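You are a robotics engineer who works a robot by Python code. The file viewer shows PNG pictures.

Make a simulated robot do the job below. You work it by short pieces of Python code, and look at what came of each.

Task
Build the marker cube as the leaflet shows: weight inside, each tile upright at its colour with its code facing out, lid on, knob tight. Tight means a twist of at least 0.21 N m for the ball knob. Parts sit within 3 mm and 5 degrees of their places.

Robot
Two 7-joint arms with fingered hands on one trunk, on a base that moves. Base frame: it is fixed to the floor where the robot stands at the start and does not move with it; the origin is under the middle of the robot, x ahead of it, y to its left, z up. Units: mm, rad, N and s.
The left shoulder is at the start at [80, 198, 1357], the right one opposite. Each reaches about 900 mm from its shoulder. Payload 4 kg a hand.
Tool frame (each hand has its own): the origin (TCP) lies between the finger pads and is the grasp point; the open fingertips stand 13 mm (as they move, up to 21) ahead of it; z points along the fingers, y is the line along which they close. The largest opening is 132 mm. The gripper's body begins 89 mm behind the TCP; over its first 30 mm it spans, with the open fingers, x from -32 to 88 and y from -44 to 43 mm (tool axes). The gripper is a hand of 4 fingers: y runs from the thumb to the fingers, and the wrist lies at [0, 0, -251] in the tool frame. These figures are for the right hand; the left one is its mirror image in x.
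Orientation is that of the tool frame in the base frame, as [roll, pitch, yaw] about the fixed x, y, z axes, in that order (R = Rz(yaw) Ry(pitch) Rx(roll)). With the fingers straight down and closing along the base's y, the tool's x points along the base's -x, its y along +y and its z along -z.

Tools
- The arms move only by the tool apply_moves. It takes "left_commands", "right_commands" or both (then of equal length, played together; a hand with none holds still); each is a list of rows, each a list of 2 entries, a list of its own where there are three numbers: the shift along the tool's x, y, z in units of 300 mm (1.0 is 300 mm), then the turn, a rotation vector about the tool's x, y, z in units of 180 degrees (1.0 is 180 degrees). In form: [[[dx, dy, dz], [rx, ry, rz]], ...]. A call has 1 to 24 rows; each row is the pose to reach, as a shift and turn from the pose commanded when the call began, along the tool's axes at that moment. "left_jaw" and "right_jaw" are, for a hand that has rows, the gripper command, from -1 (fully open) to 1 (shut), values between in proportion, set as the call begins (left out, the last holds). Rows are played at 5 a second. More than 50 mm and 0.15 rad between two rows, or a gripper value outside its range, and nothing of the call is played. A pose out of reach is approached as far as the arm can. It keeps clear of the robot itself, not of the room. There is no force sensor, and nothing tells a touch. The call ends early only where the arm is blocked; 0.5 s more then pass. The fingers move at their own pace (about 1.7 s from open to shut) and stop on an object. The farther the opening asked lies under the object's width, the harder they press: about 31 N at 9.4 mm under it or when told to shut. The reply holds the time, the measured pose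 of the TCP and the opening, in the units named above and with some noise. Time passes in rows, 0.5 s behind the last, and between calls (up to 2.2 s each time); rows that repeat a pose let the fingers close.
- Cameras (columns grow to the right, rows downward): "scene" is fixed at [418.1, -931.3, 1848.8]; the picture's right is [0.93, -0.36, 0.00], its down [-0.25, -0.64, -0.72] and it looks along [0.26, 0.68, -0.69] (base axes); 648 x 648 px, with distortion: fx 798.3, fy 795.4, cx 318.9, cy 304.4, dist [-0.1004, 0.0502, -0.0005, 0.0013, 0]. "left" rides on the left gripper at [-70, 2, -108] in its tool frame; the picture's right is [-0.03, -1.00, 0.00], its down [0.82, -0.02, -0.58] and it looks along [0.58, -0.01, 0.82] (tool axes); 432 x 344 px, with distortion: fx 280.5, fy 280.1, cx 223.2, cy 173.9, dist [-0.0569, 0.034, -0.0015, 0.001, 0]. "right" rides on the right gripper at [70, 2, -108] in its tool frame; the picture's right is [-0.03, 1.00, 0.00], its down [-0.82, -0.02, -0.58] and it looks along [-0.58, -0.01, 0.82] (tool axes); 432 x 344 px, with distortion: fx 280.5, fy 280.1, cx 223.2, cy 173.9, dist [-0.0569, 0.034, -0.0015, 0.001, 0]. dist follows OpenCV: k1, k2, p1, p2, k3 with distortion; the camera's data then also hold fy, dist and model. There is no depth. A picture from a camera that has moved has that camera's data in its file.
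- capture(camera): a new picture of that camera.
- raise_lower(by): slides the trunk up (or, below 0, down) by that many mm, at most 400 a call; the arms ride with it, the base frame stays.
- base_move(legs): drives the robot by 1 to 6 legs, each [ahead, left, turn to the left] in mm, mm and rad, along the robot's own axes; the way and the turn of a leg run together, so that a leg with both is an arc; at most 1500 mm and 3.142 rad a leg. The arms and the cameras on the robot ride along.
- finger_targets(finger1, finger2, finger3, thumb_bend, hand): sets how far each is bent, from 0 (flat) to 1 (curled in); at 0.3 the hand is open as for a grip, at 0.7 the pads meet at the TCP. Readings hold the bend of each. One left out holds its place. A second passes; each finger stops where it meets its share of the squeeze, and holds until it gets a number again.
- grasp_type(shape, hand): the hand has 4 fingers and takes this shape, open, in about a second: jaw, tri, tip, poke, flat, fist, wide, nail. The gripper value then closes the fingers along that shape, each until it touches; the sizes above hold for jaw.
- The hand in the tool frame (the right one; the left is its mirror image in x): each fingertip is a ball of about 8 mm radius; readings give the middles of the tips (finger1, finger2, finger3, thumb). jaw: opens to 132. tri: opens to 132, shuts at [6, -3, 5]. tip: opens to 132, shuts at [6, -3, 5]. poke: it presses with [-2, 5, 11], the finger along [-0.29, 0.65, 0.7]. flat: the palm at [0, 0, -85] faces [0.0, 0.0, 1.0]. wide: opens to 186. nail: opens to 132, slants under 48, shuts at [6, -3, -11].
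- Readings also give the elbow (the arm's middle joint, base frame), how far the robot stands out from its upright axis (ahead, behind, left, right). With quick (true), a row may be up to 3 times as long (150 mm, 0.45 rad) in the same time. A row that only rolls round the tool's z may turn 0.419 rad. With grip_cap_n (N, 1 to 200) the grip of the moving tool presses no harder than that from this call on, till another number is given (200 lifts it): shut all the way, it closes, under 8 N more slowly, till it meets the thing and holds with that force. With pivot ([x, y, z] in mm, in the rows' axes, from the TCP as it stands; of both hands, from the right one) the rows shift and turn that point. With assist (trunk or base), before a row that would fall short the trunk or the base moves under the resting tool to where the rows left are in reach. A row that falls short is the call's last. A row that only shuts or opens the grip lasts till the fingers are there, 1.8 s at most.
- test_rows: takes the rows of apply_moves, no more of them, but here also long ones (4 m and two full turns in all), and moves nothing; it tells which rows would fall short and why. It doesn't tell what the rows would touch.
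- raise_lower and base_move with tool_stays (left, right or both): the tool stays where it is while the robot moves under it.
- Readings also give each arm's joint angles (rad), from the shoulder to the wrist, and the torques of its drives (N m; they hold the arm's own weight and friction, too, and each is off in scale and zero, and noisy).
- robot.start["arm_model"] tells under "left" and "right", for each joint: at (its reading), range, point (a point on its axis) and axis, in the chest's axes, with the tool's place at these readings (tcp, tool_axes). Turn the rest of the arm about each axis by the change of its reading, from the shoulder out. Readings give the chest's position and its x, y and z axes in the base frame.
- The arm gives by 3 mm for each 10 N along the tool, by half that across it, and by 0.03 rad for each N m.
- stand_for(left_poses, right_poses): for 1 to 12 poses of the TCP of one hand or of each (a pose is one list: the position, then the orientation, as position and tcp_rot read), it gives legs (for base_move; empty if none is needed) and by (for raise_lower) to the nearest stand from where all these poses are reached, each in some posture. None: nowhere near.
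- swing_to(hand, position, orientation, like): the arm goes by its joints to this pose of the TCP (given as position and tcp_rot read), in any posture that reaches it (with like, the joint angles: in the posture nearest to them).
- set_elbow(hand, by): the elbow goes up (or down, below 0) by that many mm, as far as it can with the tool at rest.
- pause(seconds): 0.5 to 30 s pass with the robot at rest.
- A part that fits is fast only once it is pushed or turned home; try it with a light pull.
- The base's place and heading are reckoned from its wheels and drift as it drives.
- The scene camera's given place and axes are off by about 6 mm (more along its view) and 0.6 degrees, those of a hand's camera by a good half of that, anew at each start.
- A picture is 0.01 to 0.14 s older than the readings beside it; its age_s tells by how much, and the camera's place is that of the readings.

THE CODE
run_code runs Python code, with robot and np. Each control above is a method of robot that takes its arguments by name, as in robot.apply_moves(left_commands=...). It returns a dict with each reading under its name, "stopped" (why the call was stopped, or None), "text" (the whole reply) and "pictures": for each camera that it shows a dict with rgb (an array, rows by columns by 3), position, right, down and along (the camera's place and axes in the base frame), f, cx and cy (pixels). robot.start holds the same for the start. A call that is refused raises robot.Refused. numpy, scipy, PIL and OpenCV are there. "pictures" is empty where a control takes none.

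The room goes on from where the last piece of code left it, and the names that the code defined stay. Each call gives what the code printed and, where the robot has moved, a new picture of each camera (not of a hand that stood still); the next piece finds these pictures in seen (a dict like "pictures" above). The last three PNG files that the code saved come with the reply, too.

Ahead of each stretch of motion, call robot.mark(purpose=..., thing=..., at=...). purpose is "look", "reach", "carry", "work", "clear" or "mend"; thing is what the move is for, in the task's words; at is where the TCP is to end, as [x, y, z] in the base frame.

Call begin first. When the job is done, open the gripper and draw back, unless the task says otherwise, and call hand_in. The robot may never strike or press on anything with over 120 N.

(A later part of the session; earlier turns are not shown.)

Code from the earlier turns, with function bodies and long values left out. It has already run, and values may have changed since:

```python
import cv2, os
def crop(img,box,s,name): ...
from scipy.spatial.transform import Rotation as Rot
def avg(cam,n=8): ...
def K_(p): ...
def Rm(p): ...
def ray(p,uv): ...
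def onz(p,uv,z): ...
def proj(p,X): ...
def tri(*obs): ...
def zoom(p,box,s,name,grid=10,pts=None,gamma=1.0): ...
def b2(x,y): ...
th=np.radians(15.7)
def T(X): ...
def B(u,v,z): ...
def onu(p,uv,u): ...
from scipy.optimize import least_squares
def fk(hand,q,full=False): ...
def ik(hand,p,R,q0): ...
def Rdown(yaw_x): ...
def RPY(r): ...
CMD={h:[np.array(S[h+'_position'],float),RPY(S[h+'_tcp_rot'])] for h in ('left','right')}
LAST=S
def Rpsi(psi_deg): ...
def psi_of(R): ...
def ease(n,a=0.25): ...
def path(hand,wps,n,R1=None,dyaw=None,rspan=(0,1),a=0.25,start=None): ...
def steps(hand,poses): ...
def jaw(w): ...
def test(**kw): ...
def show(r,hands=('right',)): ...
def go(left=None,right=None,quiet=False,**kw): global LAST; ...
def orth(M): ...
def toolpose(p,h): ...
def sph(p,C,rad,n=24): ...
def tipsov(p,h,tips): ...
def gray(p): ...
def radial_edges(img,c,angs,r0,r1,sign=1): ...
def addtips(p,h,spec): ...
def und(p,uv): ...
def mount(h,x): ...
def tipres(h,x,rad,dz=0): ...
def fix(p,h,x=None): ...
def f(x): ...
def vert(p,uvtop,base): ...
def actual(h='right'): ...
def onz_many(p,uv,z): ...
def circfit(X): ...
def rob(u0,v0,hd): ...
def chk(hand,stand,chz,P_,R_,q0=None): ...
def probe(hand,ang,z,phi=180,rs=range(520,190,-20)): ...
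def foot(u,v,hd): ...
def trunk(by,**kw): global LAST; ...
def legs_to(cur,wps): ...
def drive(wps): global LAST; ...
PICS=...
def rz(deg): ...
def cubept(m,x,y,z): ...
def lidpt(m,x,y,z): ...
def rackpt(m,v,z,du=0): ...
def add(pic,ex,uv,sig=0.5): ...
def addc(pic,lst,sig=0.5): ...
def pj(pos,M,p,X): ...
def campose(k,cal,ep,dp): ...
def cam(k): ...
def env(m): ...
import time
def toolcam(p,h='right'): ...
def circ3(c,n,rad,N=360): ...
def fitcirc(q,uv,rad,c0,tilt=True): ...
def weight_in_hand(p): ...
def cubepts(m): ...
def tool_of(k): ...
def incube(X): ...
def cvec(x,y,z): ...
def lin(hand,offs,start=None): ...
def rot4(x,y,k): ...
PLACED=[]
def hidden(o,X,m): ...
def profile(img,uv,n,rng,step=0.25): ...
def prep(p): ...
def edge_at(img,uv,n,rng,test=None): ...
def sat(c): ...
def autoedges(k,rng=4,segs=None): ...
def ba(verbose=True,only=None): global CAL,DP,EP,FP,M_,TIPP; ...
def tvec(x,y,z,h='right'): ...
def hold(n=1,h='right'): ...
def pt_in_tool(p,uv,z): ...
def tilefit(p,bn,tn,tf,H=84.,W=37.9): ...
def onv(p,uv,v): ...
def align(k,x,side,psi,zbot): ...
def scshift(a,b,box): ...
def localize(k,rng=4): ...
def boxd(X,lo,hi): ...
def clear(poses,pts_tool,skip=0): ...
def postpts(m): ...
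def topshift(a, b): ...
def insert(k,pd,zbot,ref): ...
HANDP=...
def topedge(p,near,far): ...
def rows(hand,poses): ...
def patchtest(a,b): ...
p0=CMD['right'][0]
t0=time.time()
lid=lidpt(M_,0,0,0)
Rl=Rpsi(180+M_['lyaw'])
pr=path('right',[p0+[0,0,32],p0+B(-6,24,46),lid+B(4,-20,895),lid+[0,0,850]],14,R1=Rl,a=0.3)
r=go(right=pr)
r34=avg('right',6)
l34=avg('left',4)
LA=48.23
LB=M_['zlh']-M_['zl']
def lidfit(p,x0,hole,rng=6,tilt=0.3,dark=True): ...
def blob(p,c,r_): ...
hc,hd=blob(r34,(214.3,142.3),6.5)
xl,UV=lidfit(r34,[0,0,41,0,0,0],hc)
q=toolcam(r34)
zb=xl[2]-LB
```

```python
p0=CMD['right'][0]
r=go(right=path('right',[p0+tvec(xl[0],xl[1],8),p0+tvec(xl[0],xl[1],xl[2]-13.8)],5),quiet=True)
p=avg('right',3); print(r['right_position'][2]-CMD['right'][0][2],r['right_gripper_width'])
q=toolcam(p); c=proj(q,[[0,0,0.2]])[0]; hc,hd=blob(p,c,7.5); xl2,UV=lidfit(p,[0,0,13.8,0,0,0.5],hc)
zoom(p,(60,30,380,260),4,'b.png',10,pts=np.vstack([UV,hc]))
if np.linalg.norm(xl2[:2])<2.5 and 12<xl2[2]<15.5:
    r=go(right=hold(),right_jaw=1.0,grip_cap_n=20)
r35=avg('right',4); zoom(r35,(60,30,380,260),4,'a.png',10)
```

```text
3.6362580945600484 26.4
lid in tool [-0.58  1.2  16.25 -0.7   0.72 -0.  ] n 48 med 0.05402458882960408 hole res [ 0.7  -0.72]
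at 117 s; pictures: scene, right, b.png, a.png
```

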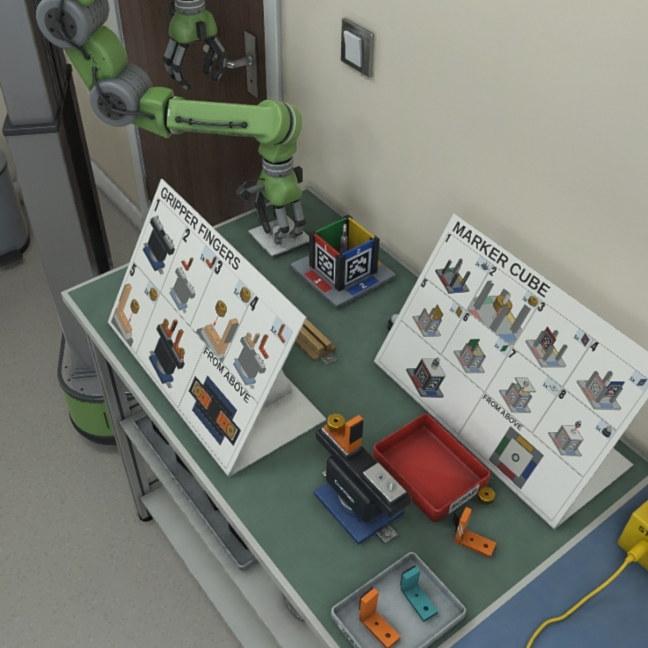

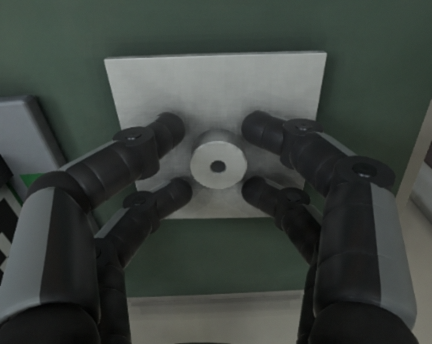

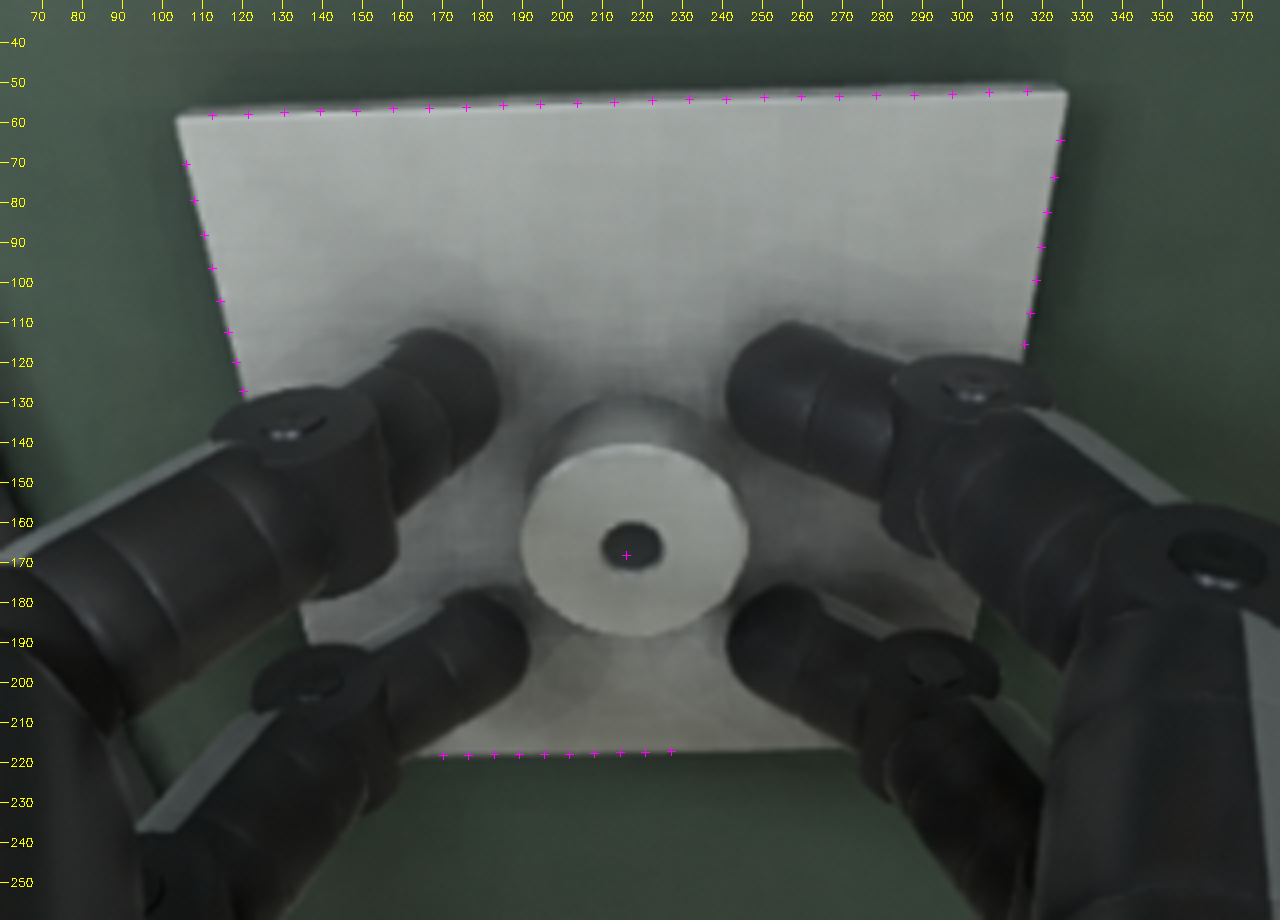

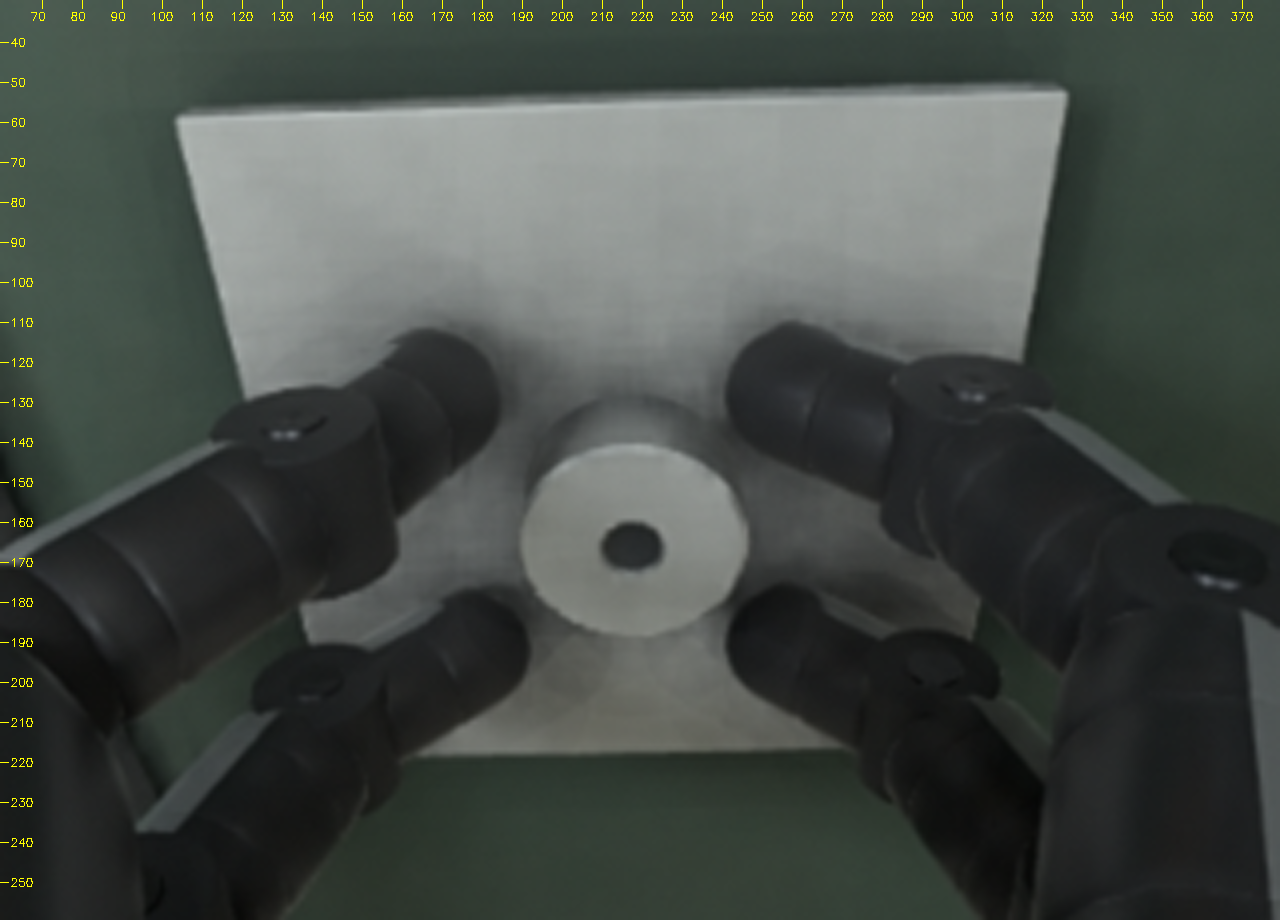

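```python
show(LAST)
hc,hd=blob(r35,(217.6,166),7); xl2,UV=lidfit(r35,xl2,hc)
r=go(right=lin('right',[tvec(0,0,-2.6)]),quiet=True)
r=go(right=hold(),right_jaw=1.0,grip_cap_n=20)
r36=avg('right',4); zoom(r36,(60,30,380,260),4,'a.png',10)
```

```text
right T [846.48  53.95 825.6 ] err [ 0.49 -1.2   3.64] rot err deg [-0.05 -0.19 -0.17] psi -183.3 w 26.4
   q [0.356, -0.384, 0.583, 1.419, 2.496, 1.972, 0.11] tau [-1.58, 4.7, 4.83, 4.83, -0.46, -0.26, -0.01]
   tips [[17.9, 19.8, 4.9], [-18.0, 20.6, 5.4], [-18.1, -21.4, 4.7], [18.1, -20.9, 5.4]] bend [0.63, 0.62, 0.62, 0.62]
t 116.5 chest [510.5, 667.8, 1410.9] base [512.1, 667.1, -0.244] stopped None
lid in tool [-0.52  1.4  16.38 -0.03  0.71  0.05] n 47 med 0.05955920412086663 hole res [0.01 1.15]
right T [846.34  54.2  825.8 ] err [ 0.35 -0.96  1.24] rot err deg [-0.08 -0.08 -0.29] psi -183.4 w 4.5
   q [0.354, -0.387, 0.585, 1.422, 2.492, 1.974, 0.11] tau [-1.75, 5.62, 6.15, 5.61, -0.56, -0.36, -0.01]
   tips [[17.8, 11.8, 5.1], [-18.2, 9.9, 4.6], [-17.9, -11.5, 5.5], [18.9, -9.0, 4.2]] bend [0.67, 0.69, 0.69, 0.69]
t 118.1 chest [510.7, 666.9, 1411.5] base [512.1, 667.1, -0.244] stopped None
at 118 s; pictures: scene, right, a.png
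```

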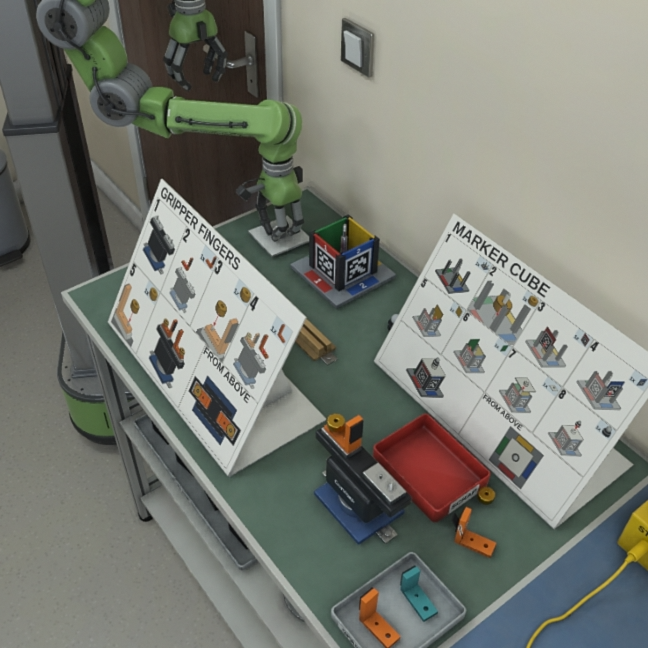

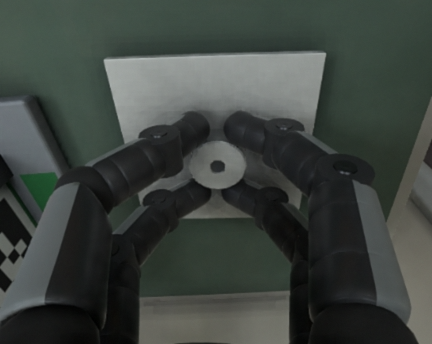

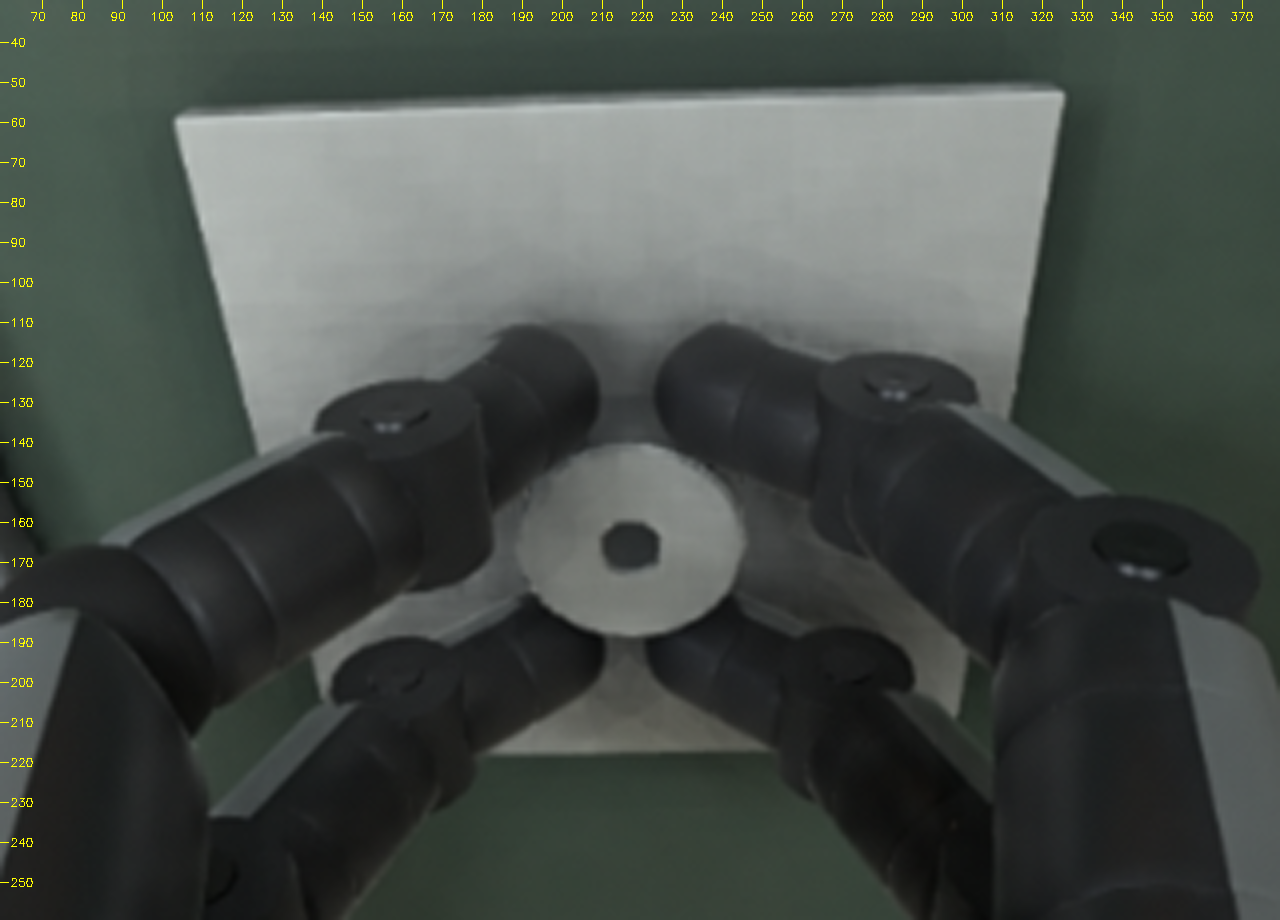

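```python
def lidfit(p,x0,hole,rng=5,tilt=0.3,LAx=None,LBx=None,quiet=False):
    q=toolcam(p); img=prep(p); x=np.array(x0,float); A=LAx or LA; Bh=LBx or LB
    def P(x,loc): return np.atleast_2d(loc)@Rot.from_rotvec(np.radians(x[3:])).as_matrix().T+x[:3]
    for rg in (rng,2.0):
        L=[];UV=[];N=[]
        for k in range(4):
            for s_ in np.linspace(-46,46,31):
                loc=rz(90*k)@[A,s_,0]; uv=proj(q,P(x,loc))[0]; tg=proj(q,P(x,rz(90*k)@[A,s_+1,0]))[0]-uv; ins=proj(q,P(x,rz(90*k)@[A-1,s_,0]))[0]-uv
                n=np.array([-tg[1],tg[0]])/np.linalg.norm(tg); n*=np.sign(n@ins)
                if not(8<uv[0]<423 and 8<uv[1]<335): continue
                e=edge_at(img,uv,n,rg,lambda a,b: b.mean()>95 and sat(b)<0.16 and b.mean()-a.mean()>20)
                if e is not None: L.append(loc);UV.append(e);N.append(n)
        L,UV,N=map(np.array,(L,UV,N)); w=np.where(L[:,0]>A-0.1,0.4,1.0)
        f=lambda x: np.r_[((proj(q,P(x,L))-UV)*N).sum(1)*w/0.3,(proj(q,P(x,[0,0,-Bh]))[0]-hole)/0.3,x[3:5]/tilt]
        s=least_squares(f,x,loss='soft_l1'); x=s.x
    if not quiet: print('lid in tool',x,'n',len(L),'med',np.round(np.median(np.abs(s.fun[:len(L)]))*0.3,2),'hole res',s.fun[len(L):len(L)+2]*0.3)
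    return x,UV
h34,_=blob(r34,(214.8,142.6),6.5); h36,_=blob(r36,(217.2,166),7); print(h36)
for LBx in (12.5,13.0,13.7):
    lidfit(r34,xl,h34,LBx=LBx); xh,UV=lidfit(r36,xl2,h36,LBx=LBx)
```

```text
[217.17 166.07]
lid in tool [-0.62 -0.6  41.5   0.06 -0.35  0.41] n 71 med 0.06 hole res [-0.03 -1.6 ]
lid in tool [ 0.27  1.21 16.15 -0.05  0.05 -0.09] n 68 med 0.06 hole res [ 0.03 -1.49]
lid in tool [-0.62 -0.6  41.5   0.07 -0.35  0.41] n 71 med 0.06 hole res [-0.04 -1.18]
lid in tool [ 0.27  1.22 16.15 -0.04  0.05 -0.09] n 68 med 0.06 hole res [ 0.02 -0.92]
lid in tool [-0.62 -0.59 41.5   0.08 -0.35  0.41] n 71 med 0.06 hole res [-0.06 -0.58]
lid in tool [ 0.28  1.22 16.15 -0.03  0.03 -0.09] n 69 med 0.06 hole res [ 0.01 -0.14]
at 118 s; pictures: none, as the robot has not moved
```

```python
LB=13.9
p0=CMD['right'][0]; rod=cubept(M_,0,0,0); Rd=Rpsi(180+M_['cyaw']+0.1)
hov=rod+[0,0,953]-Rd@np.array([xh[0],xh[1],0])+B(-0.3,0.6,0)
robot.mark(purpose='carry',thing='lid',at=(rod+[0,0,915]).tolist())
LIDP=np.array([[x_,y_,z_] for x_ in np.linspace(-48,48,13) for y_ in np.linspace(-48,48,13) for z_ in (16,26.5)])
pc=path('right',[p0+[0,0,25],p0+B(6,-22,100),hov+B(-18,75,12),hov+B(-4,20,10),hov],17,R1=Rd,a=0.3,rspan=(0.1,0.9))
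c=clear(pc,LIDP); print(c); print([np.round(T(p[0])) for p in pc])
txt=robot.test_rows(right_commands=rows('right',pc))['text']; print(txt)
if c['cube']>8 and c['rod']>4.5 and 'every row is in reach' in txt:
    r=go(right=pc)
    r37=avg('right',8); PICS['r37']=(r37,'right',2); localize('r37',5); sc37=avg('scene',6); l37=avg('left',6)
    zoom(r37,(60,0,380,260),4,'a.png',10,gamma=.8,pts=proj(cam('r37'),cubepts(M_)+postpts(M_)))
    zoom(sc37,(290,170,400,310),8,'b.png',10,gamma=.7)
    zoom(l37,(170,250,310,344),8,'c.png',10,gamma=.7)
```

```text
{'cube': np.float64(32.0), 'rod': np.float64(6.0), 'lid': np.float64(0.0), 'Gleaf': np.float64(195.5), 'wall': np.float64(68.3)}
[array([846.,  55., 828.]), array([846.,  55., 835.]), array([846.,  55., 847.]), array([846.,  54., 864.]), array([847.,  50., 883.]), array([849.,  44., 903.]), array([852.,  35., 922.]), array([854.,  22., 938.]), array([858.,   6., 951.]), array([861., -13., 961.]), array([865., -33., 965.]), array([871., -53., 965.]), array([876., -72., 964.]), array([880., -89., 963.]), array([882., -99., 959.]), array([ 883., -105.,  955.]), array([ 884., -108.,  953.])]
every row is in reach
right fingertips at the last pose, as now bent (base frame): [[859.0, 141.0, 948.0], [894.0, 149.0, 948.0], [899.0, 129.0, 948.0], [864.0, 120.0, 948.0]]
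right T [ 882.54 -107.84  953.4 ] err [-1.01  0.27  0.4 ] rot err deg [-0.05  0.28  0.08] psi -179.7 w 0.0
   q [0.518, 0.08, 0.756, 1.007, 2.272, 2.337, -0.335] tau [-1.56, 13.23, 10.3, 7.11, -0.37, -0.05, -0.01]
   tips [[18.1, 5.2, 2.1], [-18.2, 2.1, 3.5], [-18.3, -4.7, 4.2], [20.5, -2.3, 3.1]] bend [0.72, 0.73, 0.72, 0.73]
t 122.5 chest [512.6, 666.9, 1412.0] base [512.1, 667.1, -0.244] stopped None
r37 edges 13 median err px 0.14 dp [-0.16  0.31  0.05  0.04  0.02 -0.01]
at 123 s; pictures: scene, right, a.png, b.png, c.png
```

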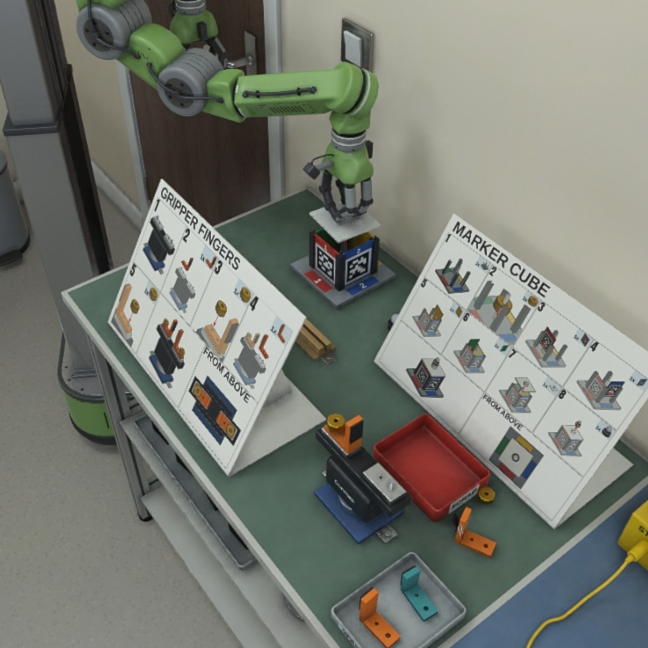

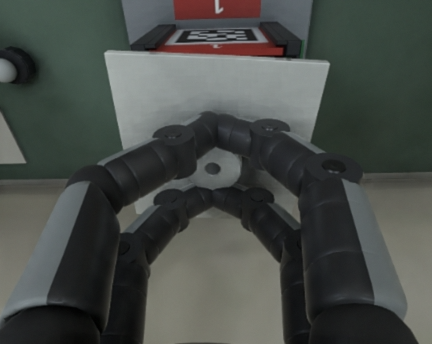

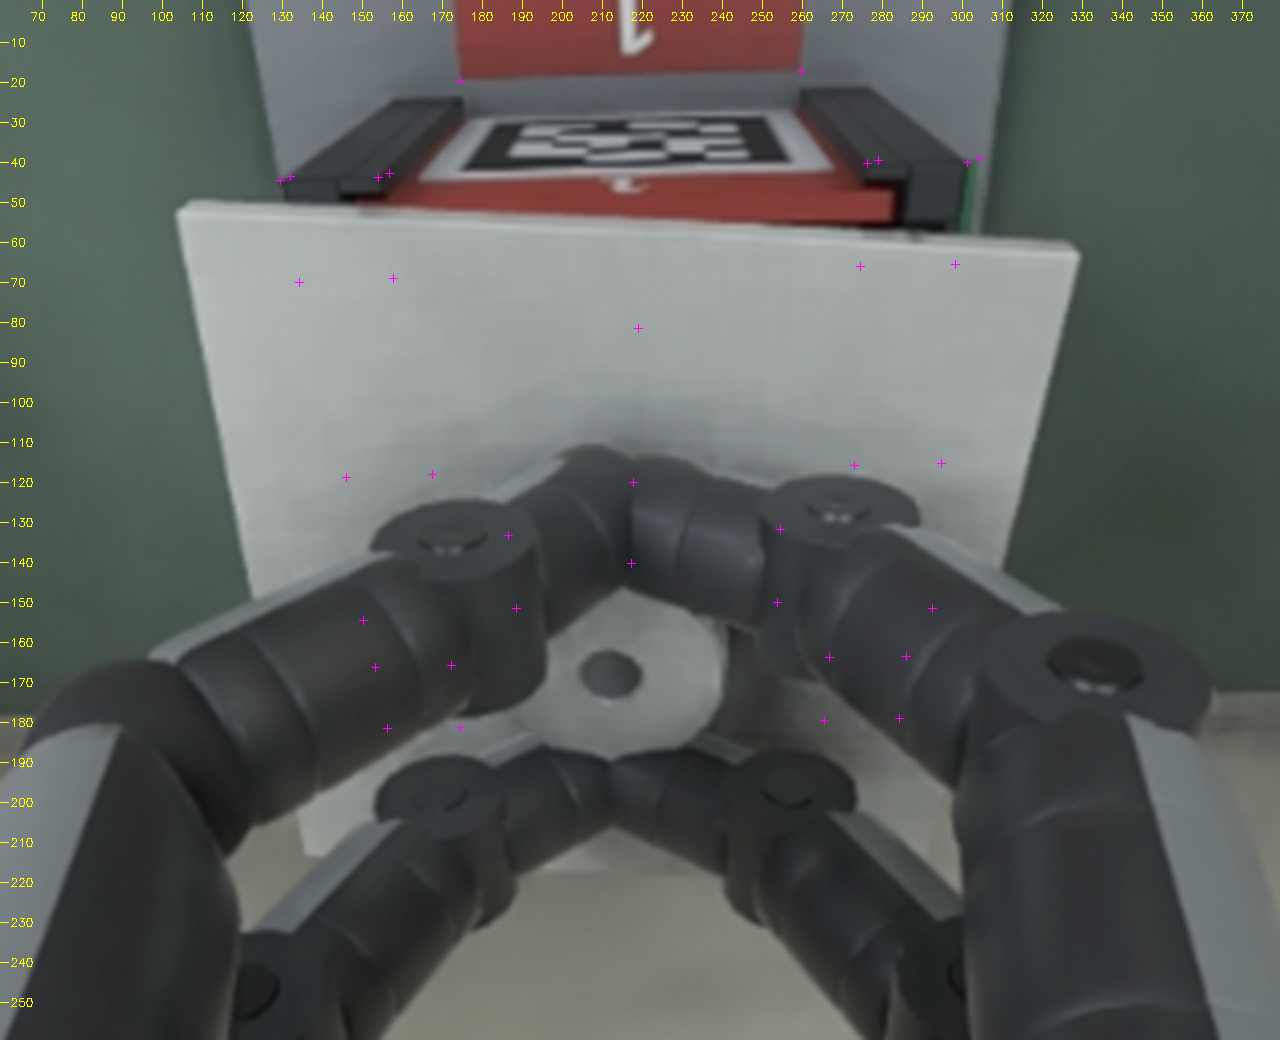

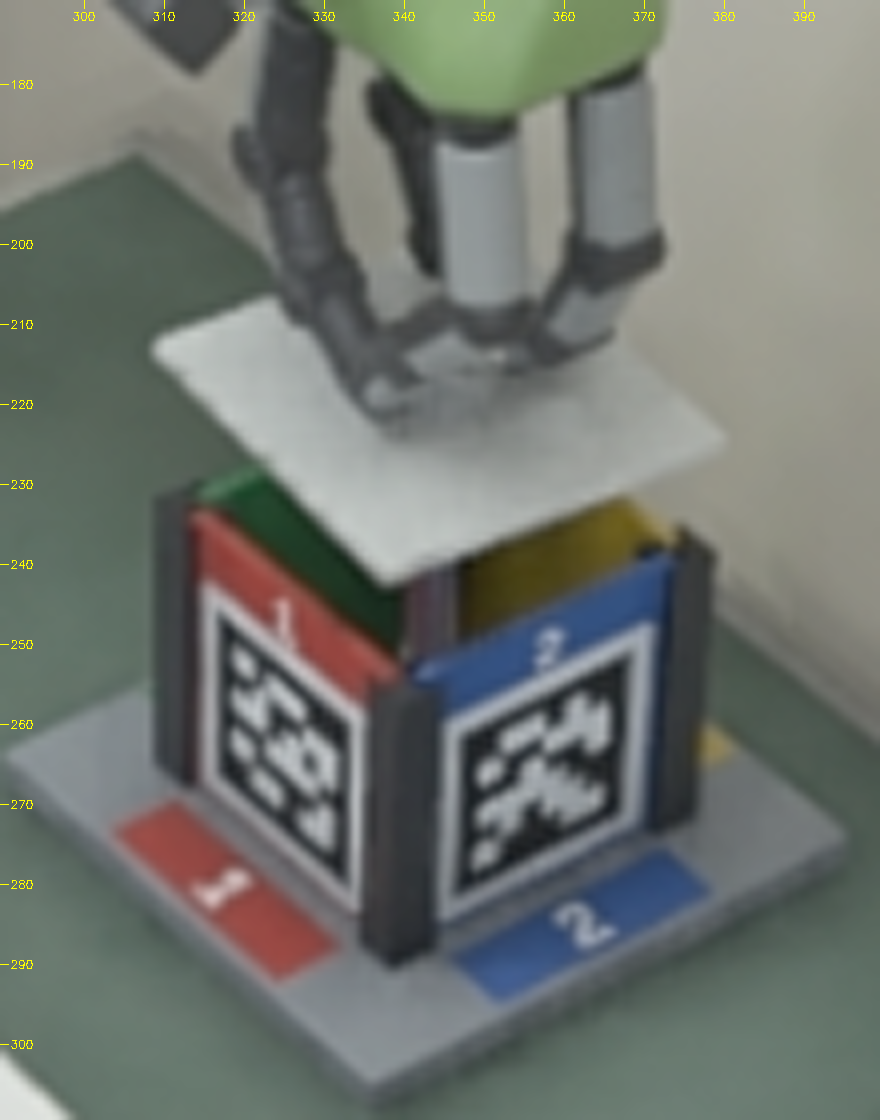

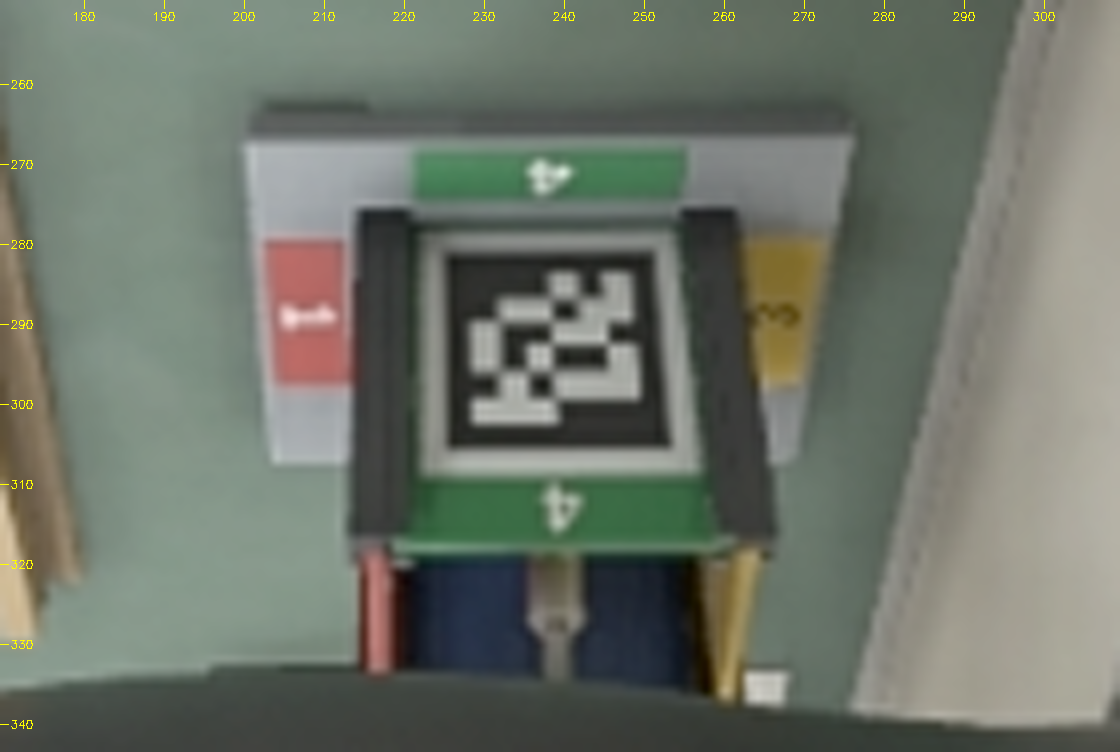

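```python
h37,_=blob(r37,(212.2,168),7); print(h37)
q=toolcam(r37)
def Pl(x,loc): return np.atleast_2d(loc)@Rot.from_rotvec(np.radians(x[3:])).as_matrix().T+x[:3]
f=lambda x: np.r_[(proj(q,Pl(x,[[LA,-LA,0],[LA,LA,0],[-LA,-LA,0],[0,0,-LB]]))-np.array([(103.6,52.7),(329.6,63.5),(135.6,213.5),h37])).ravel()/0.5]
s=least_squares(f,xh); print(s.x,s.fun*0.5)
xh,UV=lidfit(r37,s.x,h37,rng=3,tilt=3)
t,R=tool_of('r37')
def lidstate(x,t,R):
    Rl_=R@Rot.from_rotvec(np.radians(x[3:])).as_matrix(); d=Rot.from_matrix(Rl_@Rpsi(180+M_['cyaw']).T).as_rotvec()
    print('hole bottom',incube(t+R@Pl(x,[0,0,10])[0]),'hole top',incube(t+R@Pl(x,[0,0,-LB])[0]),'turn from square',np.degrees(rz(np.degrees(th)).T@d))
lidstate(xh,t,R)
zoom(r37,(60,30,380,260),4,'a.png',10,pts=np.vstack([UV,h37,proj(q,Pl(xh,[[a*LA,b*LA,0] for a in (1,-1) for b in (1,-1)]))]))
scn=cam('sc'); zoom(sc37,(290,190,400,260),10,'b.png',10,gamma=.7,pts=proj(scn,Pl(xh,[[a*LA,b*LA,0] for a in (1,-1) for b in (1,-1)])@R.T+t))
```

```text
[212.19 168.17]
[-0.12 -0.77 15.41 -1.5   1.61  3.91] [-0.07 -0.29 -0.21  0.06  0.2  -0.    0.16  0.26]
lid in tool [ 1.08 -0.63 14.75 -2.03  1.04  3.62] n 46 med 0.06 hole res [ 0.02 -1.28]
hole bottom [ -2.47  -1.16 926.64] hole top [ -1.97  -2.02 950.52] turn from square [ 2.03  1.27 -3.51]
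at 123 s; pictures: a.png, b.png
```

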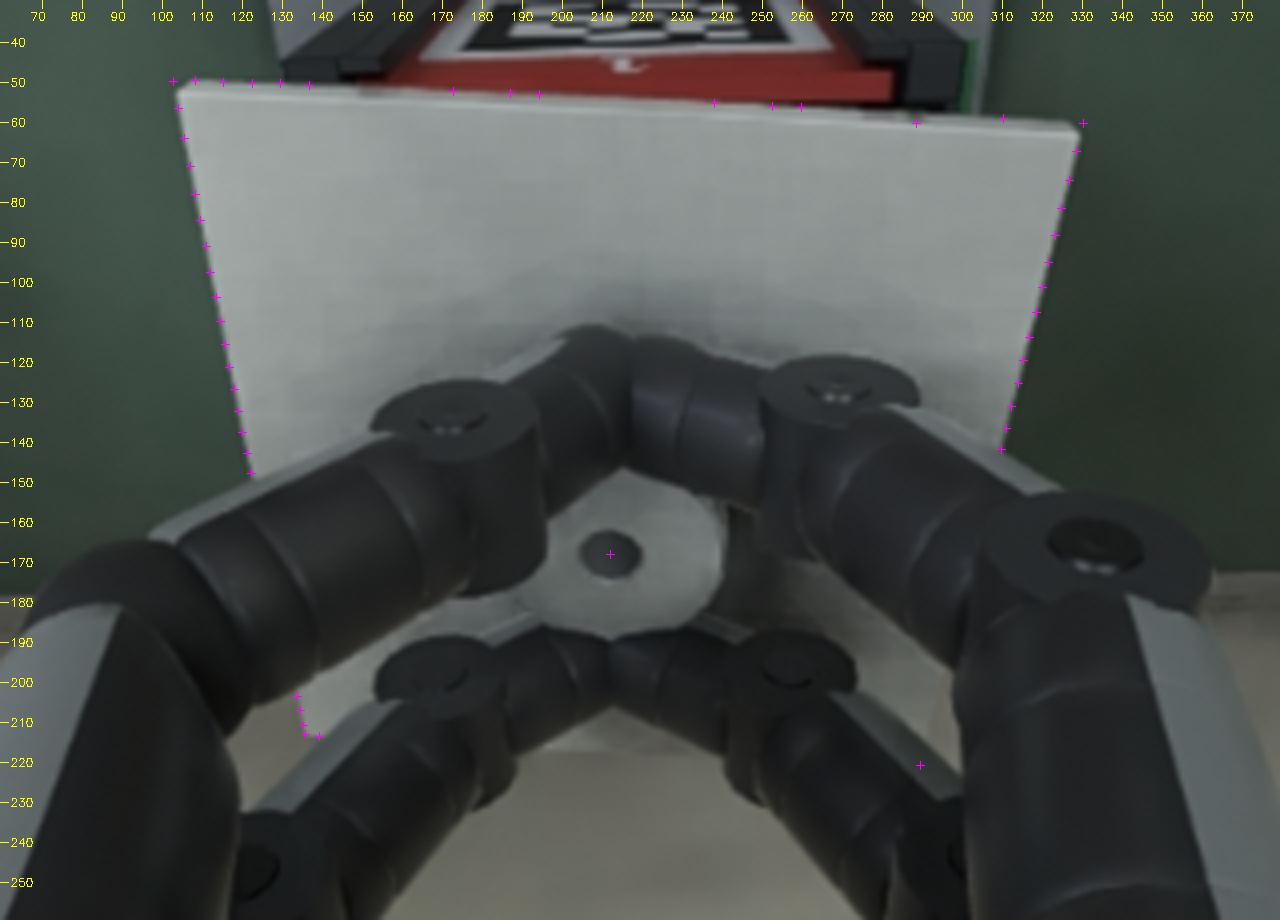

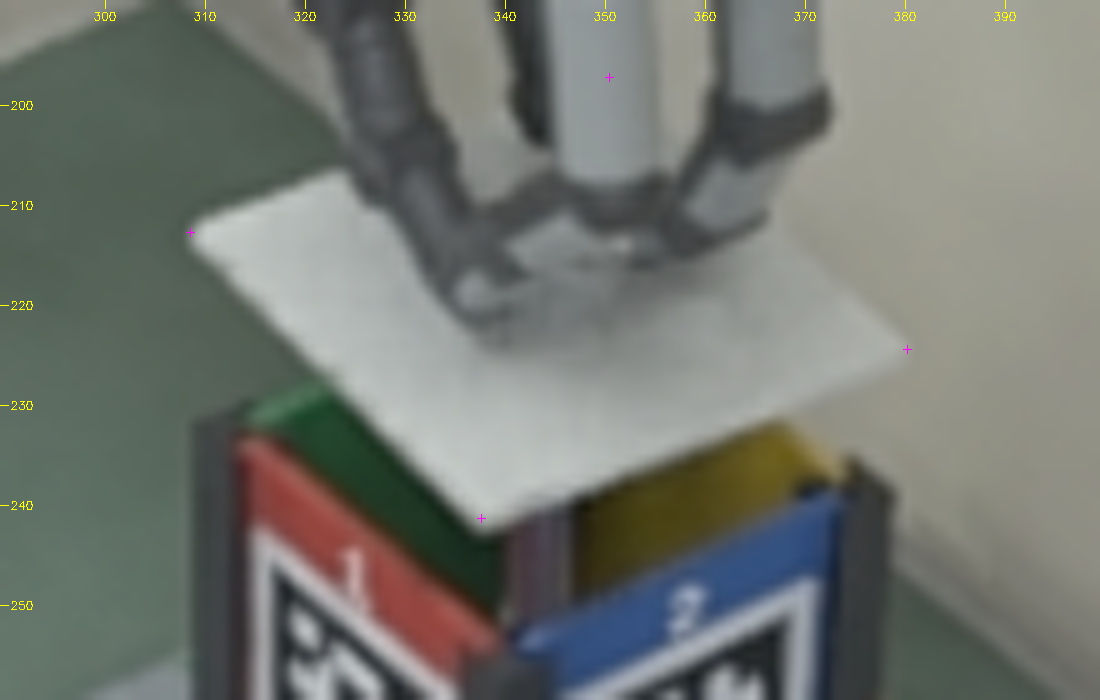

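```python
r37b=avg('right',16); print(r37b['position'],r37['position'])
def zc(p,box,s,name,lo,hi,pts=None,grid=5):
    im=np.clip((p['rgb'].astype(float)-lo)/(hi-lo),0,1)*255; zoom(im.astype(np.uint8),box,s,name,grid,pts=pts)
zc(r37b,(125,190,305,235),7,'a.png',70,170)
A=np.hstack([r37b['rgb'][40:75,95:130],r37b['rgb'][45:80,305:340]]); zoom(A,(0,0,70,35),16,'b.png',5)
zc(r37b,(180,140,250,195),14,'c.png',40,160,pts=[h37])
```

```text
[ 811.6  116.8 1059.8] [ 811.6  116.8 1059.8]
at 123 s; pictures: a.png, b.png, c.png
```

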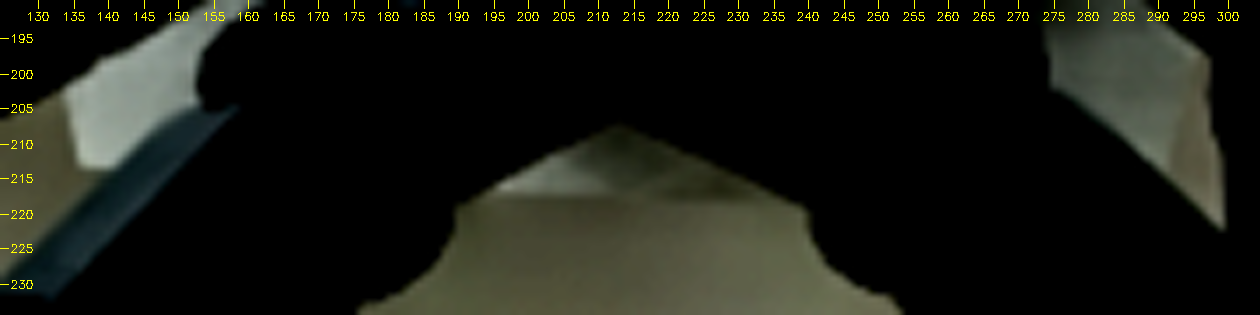

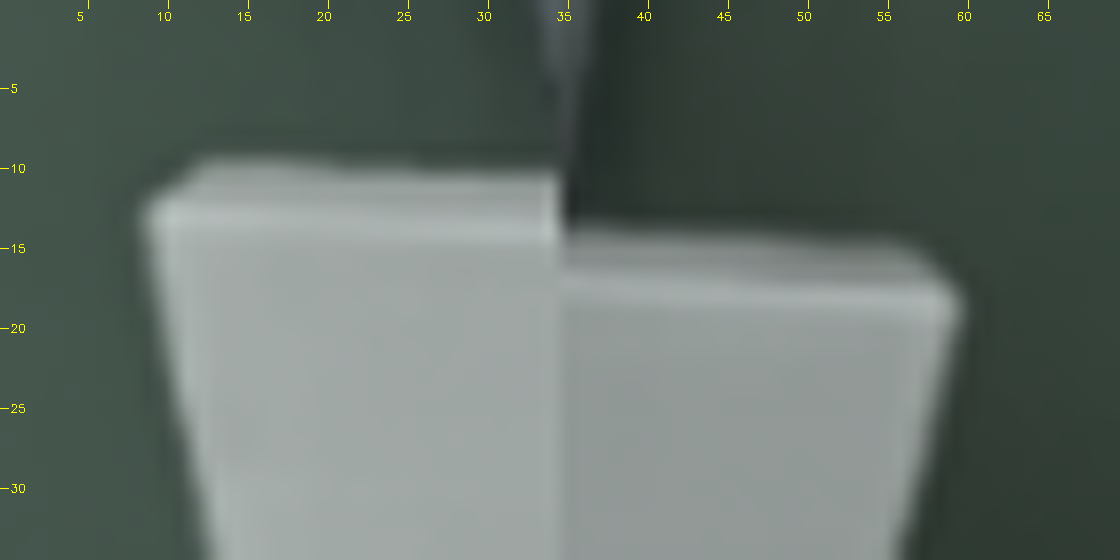

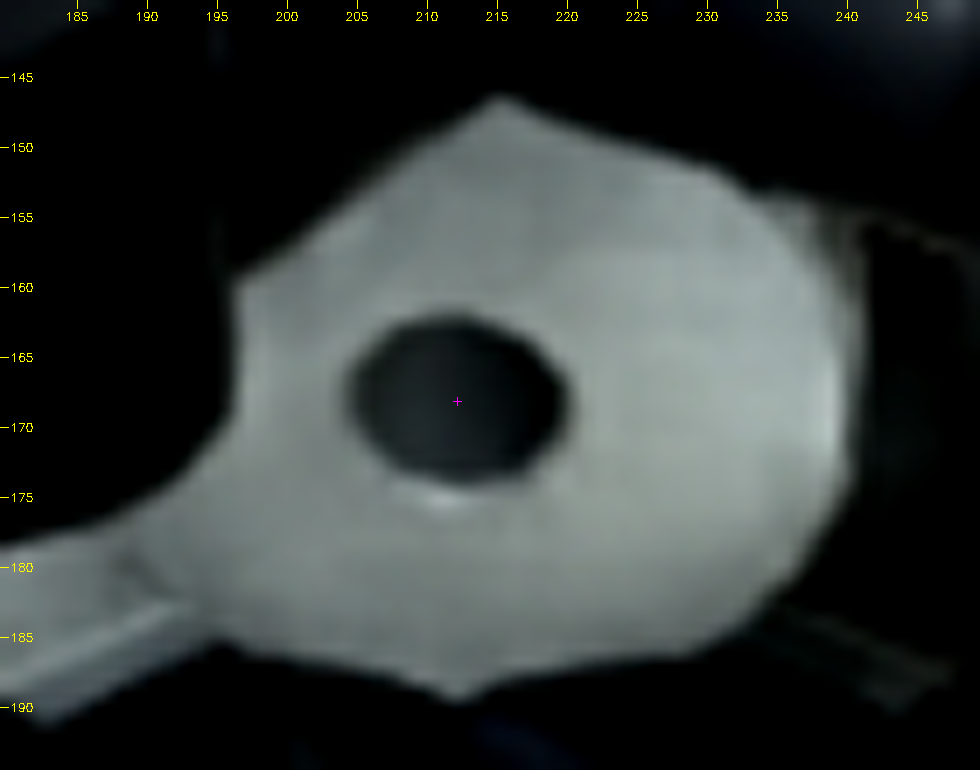

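```python
def edgeres(q,x,a,b,uv):
    P_=proj(q,Pl(x,np.array(a)+np.linspace(0,1,200)[:,None]*(np.array(b)-np.array(a)))); i=np.clip(np.argmin(np.linalg.norm(P_-uv,axis=1)),1,198); tg=P_[i+1]-P_[i-1]; return (P_[i]-uv)@np.array([-tg[1],tg[0]])/np.linalg.norm(tg)
left=[u for u in UV if u[0]<140 and 56<u[1]<208]+[]; right=[u for u in UV if u[0]>300 and u[1]>66]+[(294,203),(291.7,212)]
def f(x):
    r_=[(proj(q,Pl(x[:6],[[LA,-LA,0],[LA,LA,0],[LA,-LA,x[6]],[LA,LA,x[6]],[-LA,-LA,0],[0,0,-LB]]))-np.array([(103.3,51.9),(329.9,62.4),(106.5,49.3),(326.6,59.6),(135.8,213.6),h37])).ravel()/0.4]
    r_.append([edgeres(q,x[:6],[-LA,-LA,0],[LA,-LA,0],np.array(u))/0.6 for u in left]+[edgeres(q,x[:6],[-LA,LA,0],[LA,LA,0],np.array(u))/0.6 for u in right]+[edgeres(q,x[:6],[-LA,-LA,0],[-LA,LA,0],np.array(u))/0.3 for u in [(200,217.1),(230,218.1)]])
    return np.concatenate(r_)
s=least_squares(f,np.r_[-0.12,-0.77,15.41,-1.5,1.61,3.91,4]); print(s.x,np.sqrt(np.diag(np.linalg.inv(s.jac.T@s.jac))),s.fun[:12]*0.4)
xh=s.x[:6]; lidstate(xh,t,R)
def alignlid(k,x,zface):
    t,R=tool_of(k); Rt=Rot.from_rotvec(np.radians(x[3:6])).as_matrix(); Rd=Rpsi(180+M_['cyaw'])@Rt.T; td=cubept(M_,0,0,zface)-Rd@x[:3]
    print('shift',rz(np.degrees(th)+M_['cyaw']).T@(td-t),'turn',np.degrees(Rot.from_matrix(Rd@R.T).as_rotvec()))
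    return CMD['right'][0]+td-t,Rd@R.T@CMD['right'][1]
pd,Rd=alignlid('r37',xh,933.5)
```

```text
[ 0.29 -0.68 15.   -1.77  1.42  3.69  4.36] [0.08 0.08 0.11 0.28 0.14 0.09 0.34] [-0.14 -0.08 -0.07 -0.01  0.38  0.06  0.43  0.01  0.23  0.01  0.16 -0.05]
hole bottom [ -1.74  -1.24 926.39] hole top [ -1.08  -2.   950.27] turn from square [ 1.77  1.64 -3.58]
shift [ 0.98  2.03 -2.91] turn [-1.26 -2.06  3.58]
at 123 s; pictures: none, as the robot has not moved
```

```python
r=go(right=path('right',[pd],3,R1=Rd))
r38=avg('right',8); PICS['r38']=(r38,'right',2); localize('r38',4)
def lidmoved(a,b):
    out=[]
    for bx in ((95,42,125,75),(310,52,338,85),(200,158,225,180)):
        try: out.append(scshift(a,b,bx)[0].tolist())
        except Exception as e: out.append(None)
    return out
print('lid moved px',lidmoved(r37b,r38)); t,R=tool_of('r38'); lidstate(xh,t,R)
zoom(r38,(60,0,380,260),4,'a.png',10,gamma=.8,pts=np.vstack([proj(cam('r38'),cubepts(M_)[:20]+postpts(M_)),proj(q,Pl(xh,[[a*LA,b*LA,0] for a in (1,-1) for b in (1,-1)]+[[0,0,-LB]]))]))
```

```text
right T [ 883.56 -107.92  949.8 ] err [-0.97 -1.83 -0.29] rot err deg [-0.01  0.09 -0.27] psi -176.5 w 0.0
   q [0.52, 0.042, 0.752, 1.061, 2.32, 2.288, -0.356] tau [-2.03, 12.77, 10.13, 7.21, -0.37, -0.08, 0.07]
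   tips [[18.1, 5.2, 2.1], [-18.2, 2.1, 3.5], [-18.3, -4.7, 4.2], [20.5, -2.3, 3.1]] bend [0.72, 0.73, 0.72, 0.73]
t 123.6 chest [512.5, 667.0, 1412.0] base [512.1, 667.1, -0.244] stopped None
r38 edges 10 median err px 0.15 dp [-0.66 -0.19 -0.08 -0.03  0.09  0.06]
lid moved px [[0.10000000149011612, -0.0], [0.15000000596046448, 0.029999999329447746], [-0.14000000059604645, 0.10999999940395355]]
hole bottom [  0.34  -0.53 923.45] hole top [  0.27  -0.61 947.35] turn from square [ 0.18 -0.16 -0.36]
at 124 s; pictures: scene, right, a.png
```

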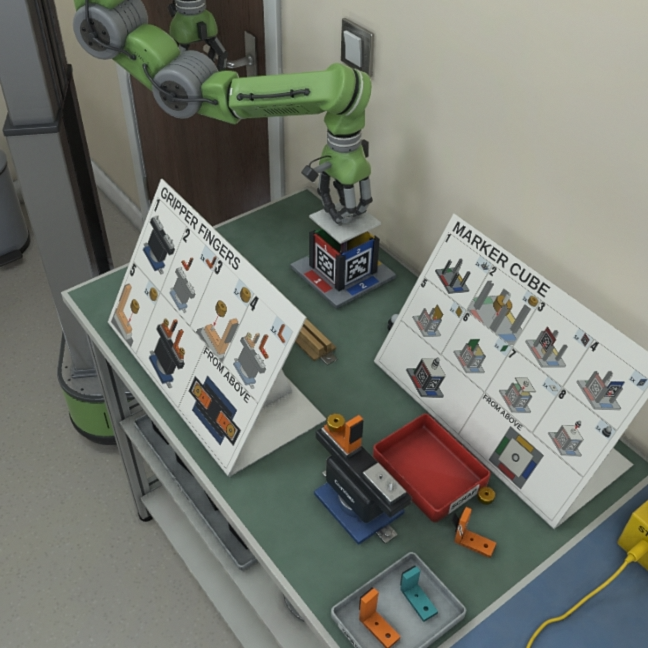

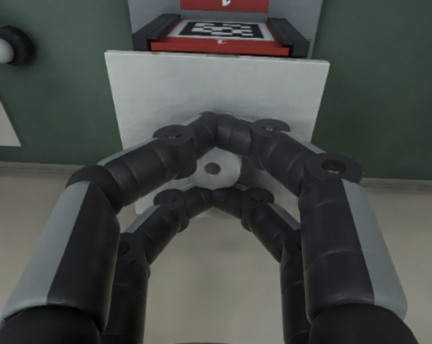

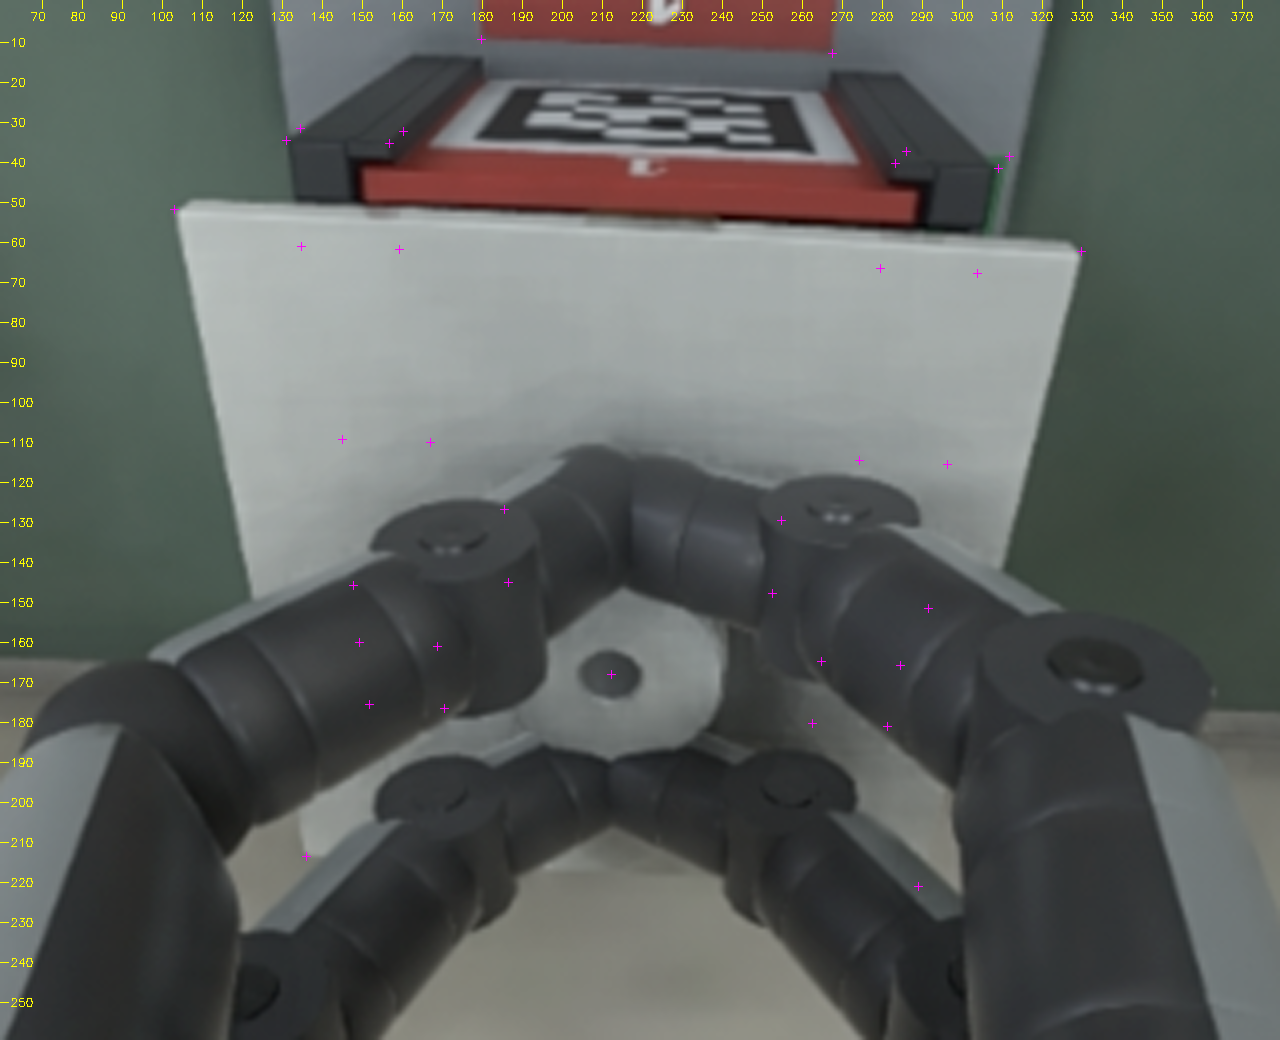

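```python
Rz3=rz(0.3)@CMD['right'][1]
r=go(right=[(CMD['right'][0]+cvec(-0.3,0.5,-z),Rz3) for z in (1,3,5.5,8.5,12,16,21)])
r39=avg('right',6); PICS['r39']=(r39,'right',2); localize('r39',4)
print('lid moved px',lidmoved(r38,r39)); t,R=tool_of('r39'); lidstate(xh,t,R)
zoom(r39,(60,0,380,260),4,'a.png',10,gamma=.8,pts=np.vstack([proj(cam('r39'),postpts(M_)+[cubept(M_,0,0,M_['zrod'])]),proj(q,Pl(xh,[[a*LA,b*LA,0] for a in (1,-1) for b in (1,-1)]))]))
l39=avg('left',6); zoom(l39,(170,250,310,344),8,'c.png',10,gamma=.7)
```

```text
right T [ 883.07 -105.6   929.2 ] err [-1.16 -0.01  0.11] rot err deg [ 0.27  0.13 -0.1 ] psi -176.0 w 0.0
   q [0.52, 0.051, 0.696, 1.063, 2.367, 2.215, -0.318] tau [-1.33, 12.74, 9.34, 6.72, -0.29, -0.09, 0.04]
   tips [[18.1, 5.2, 2.1], [-18.2, 2.1, 3.5], [-18.3, -4.7, 4.2], [20.5, -2.3, 3.1]] bend [0.72, 0.73, 0.72, 0.73]
t 125.2 chest [512.6, 666.9, 1412.0] base [512.1, 667.1, -0.244] stopped None
r39 edges 12 median err px 0.1 dp [ 0.07 -0.29  0.11 -0.05 -0.01  0.09]
lid moved px [[-1.0399999618530273, 0.38999998569488525], [-0.9100000262260437, -0.15000000596046448], [-0.20000000298023224, -0.05000000074505806]]
hole bottom [ -0.14   1.03 903.17] hole top [ -0.18   0.91 927.07] turn from square [ 0.28 -0.12  0.11]
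at 125 s; pictures: scene, right, a.png, c.png
```

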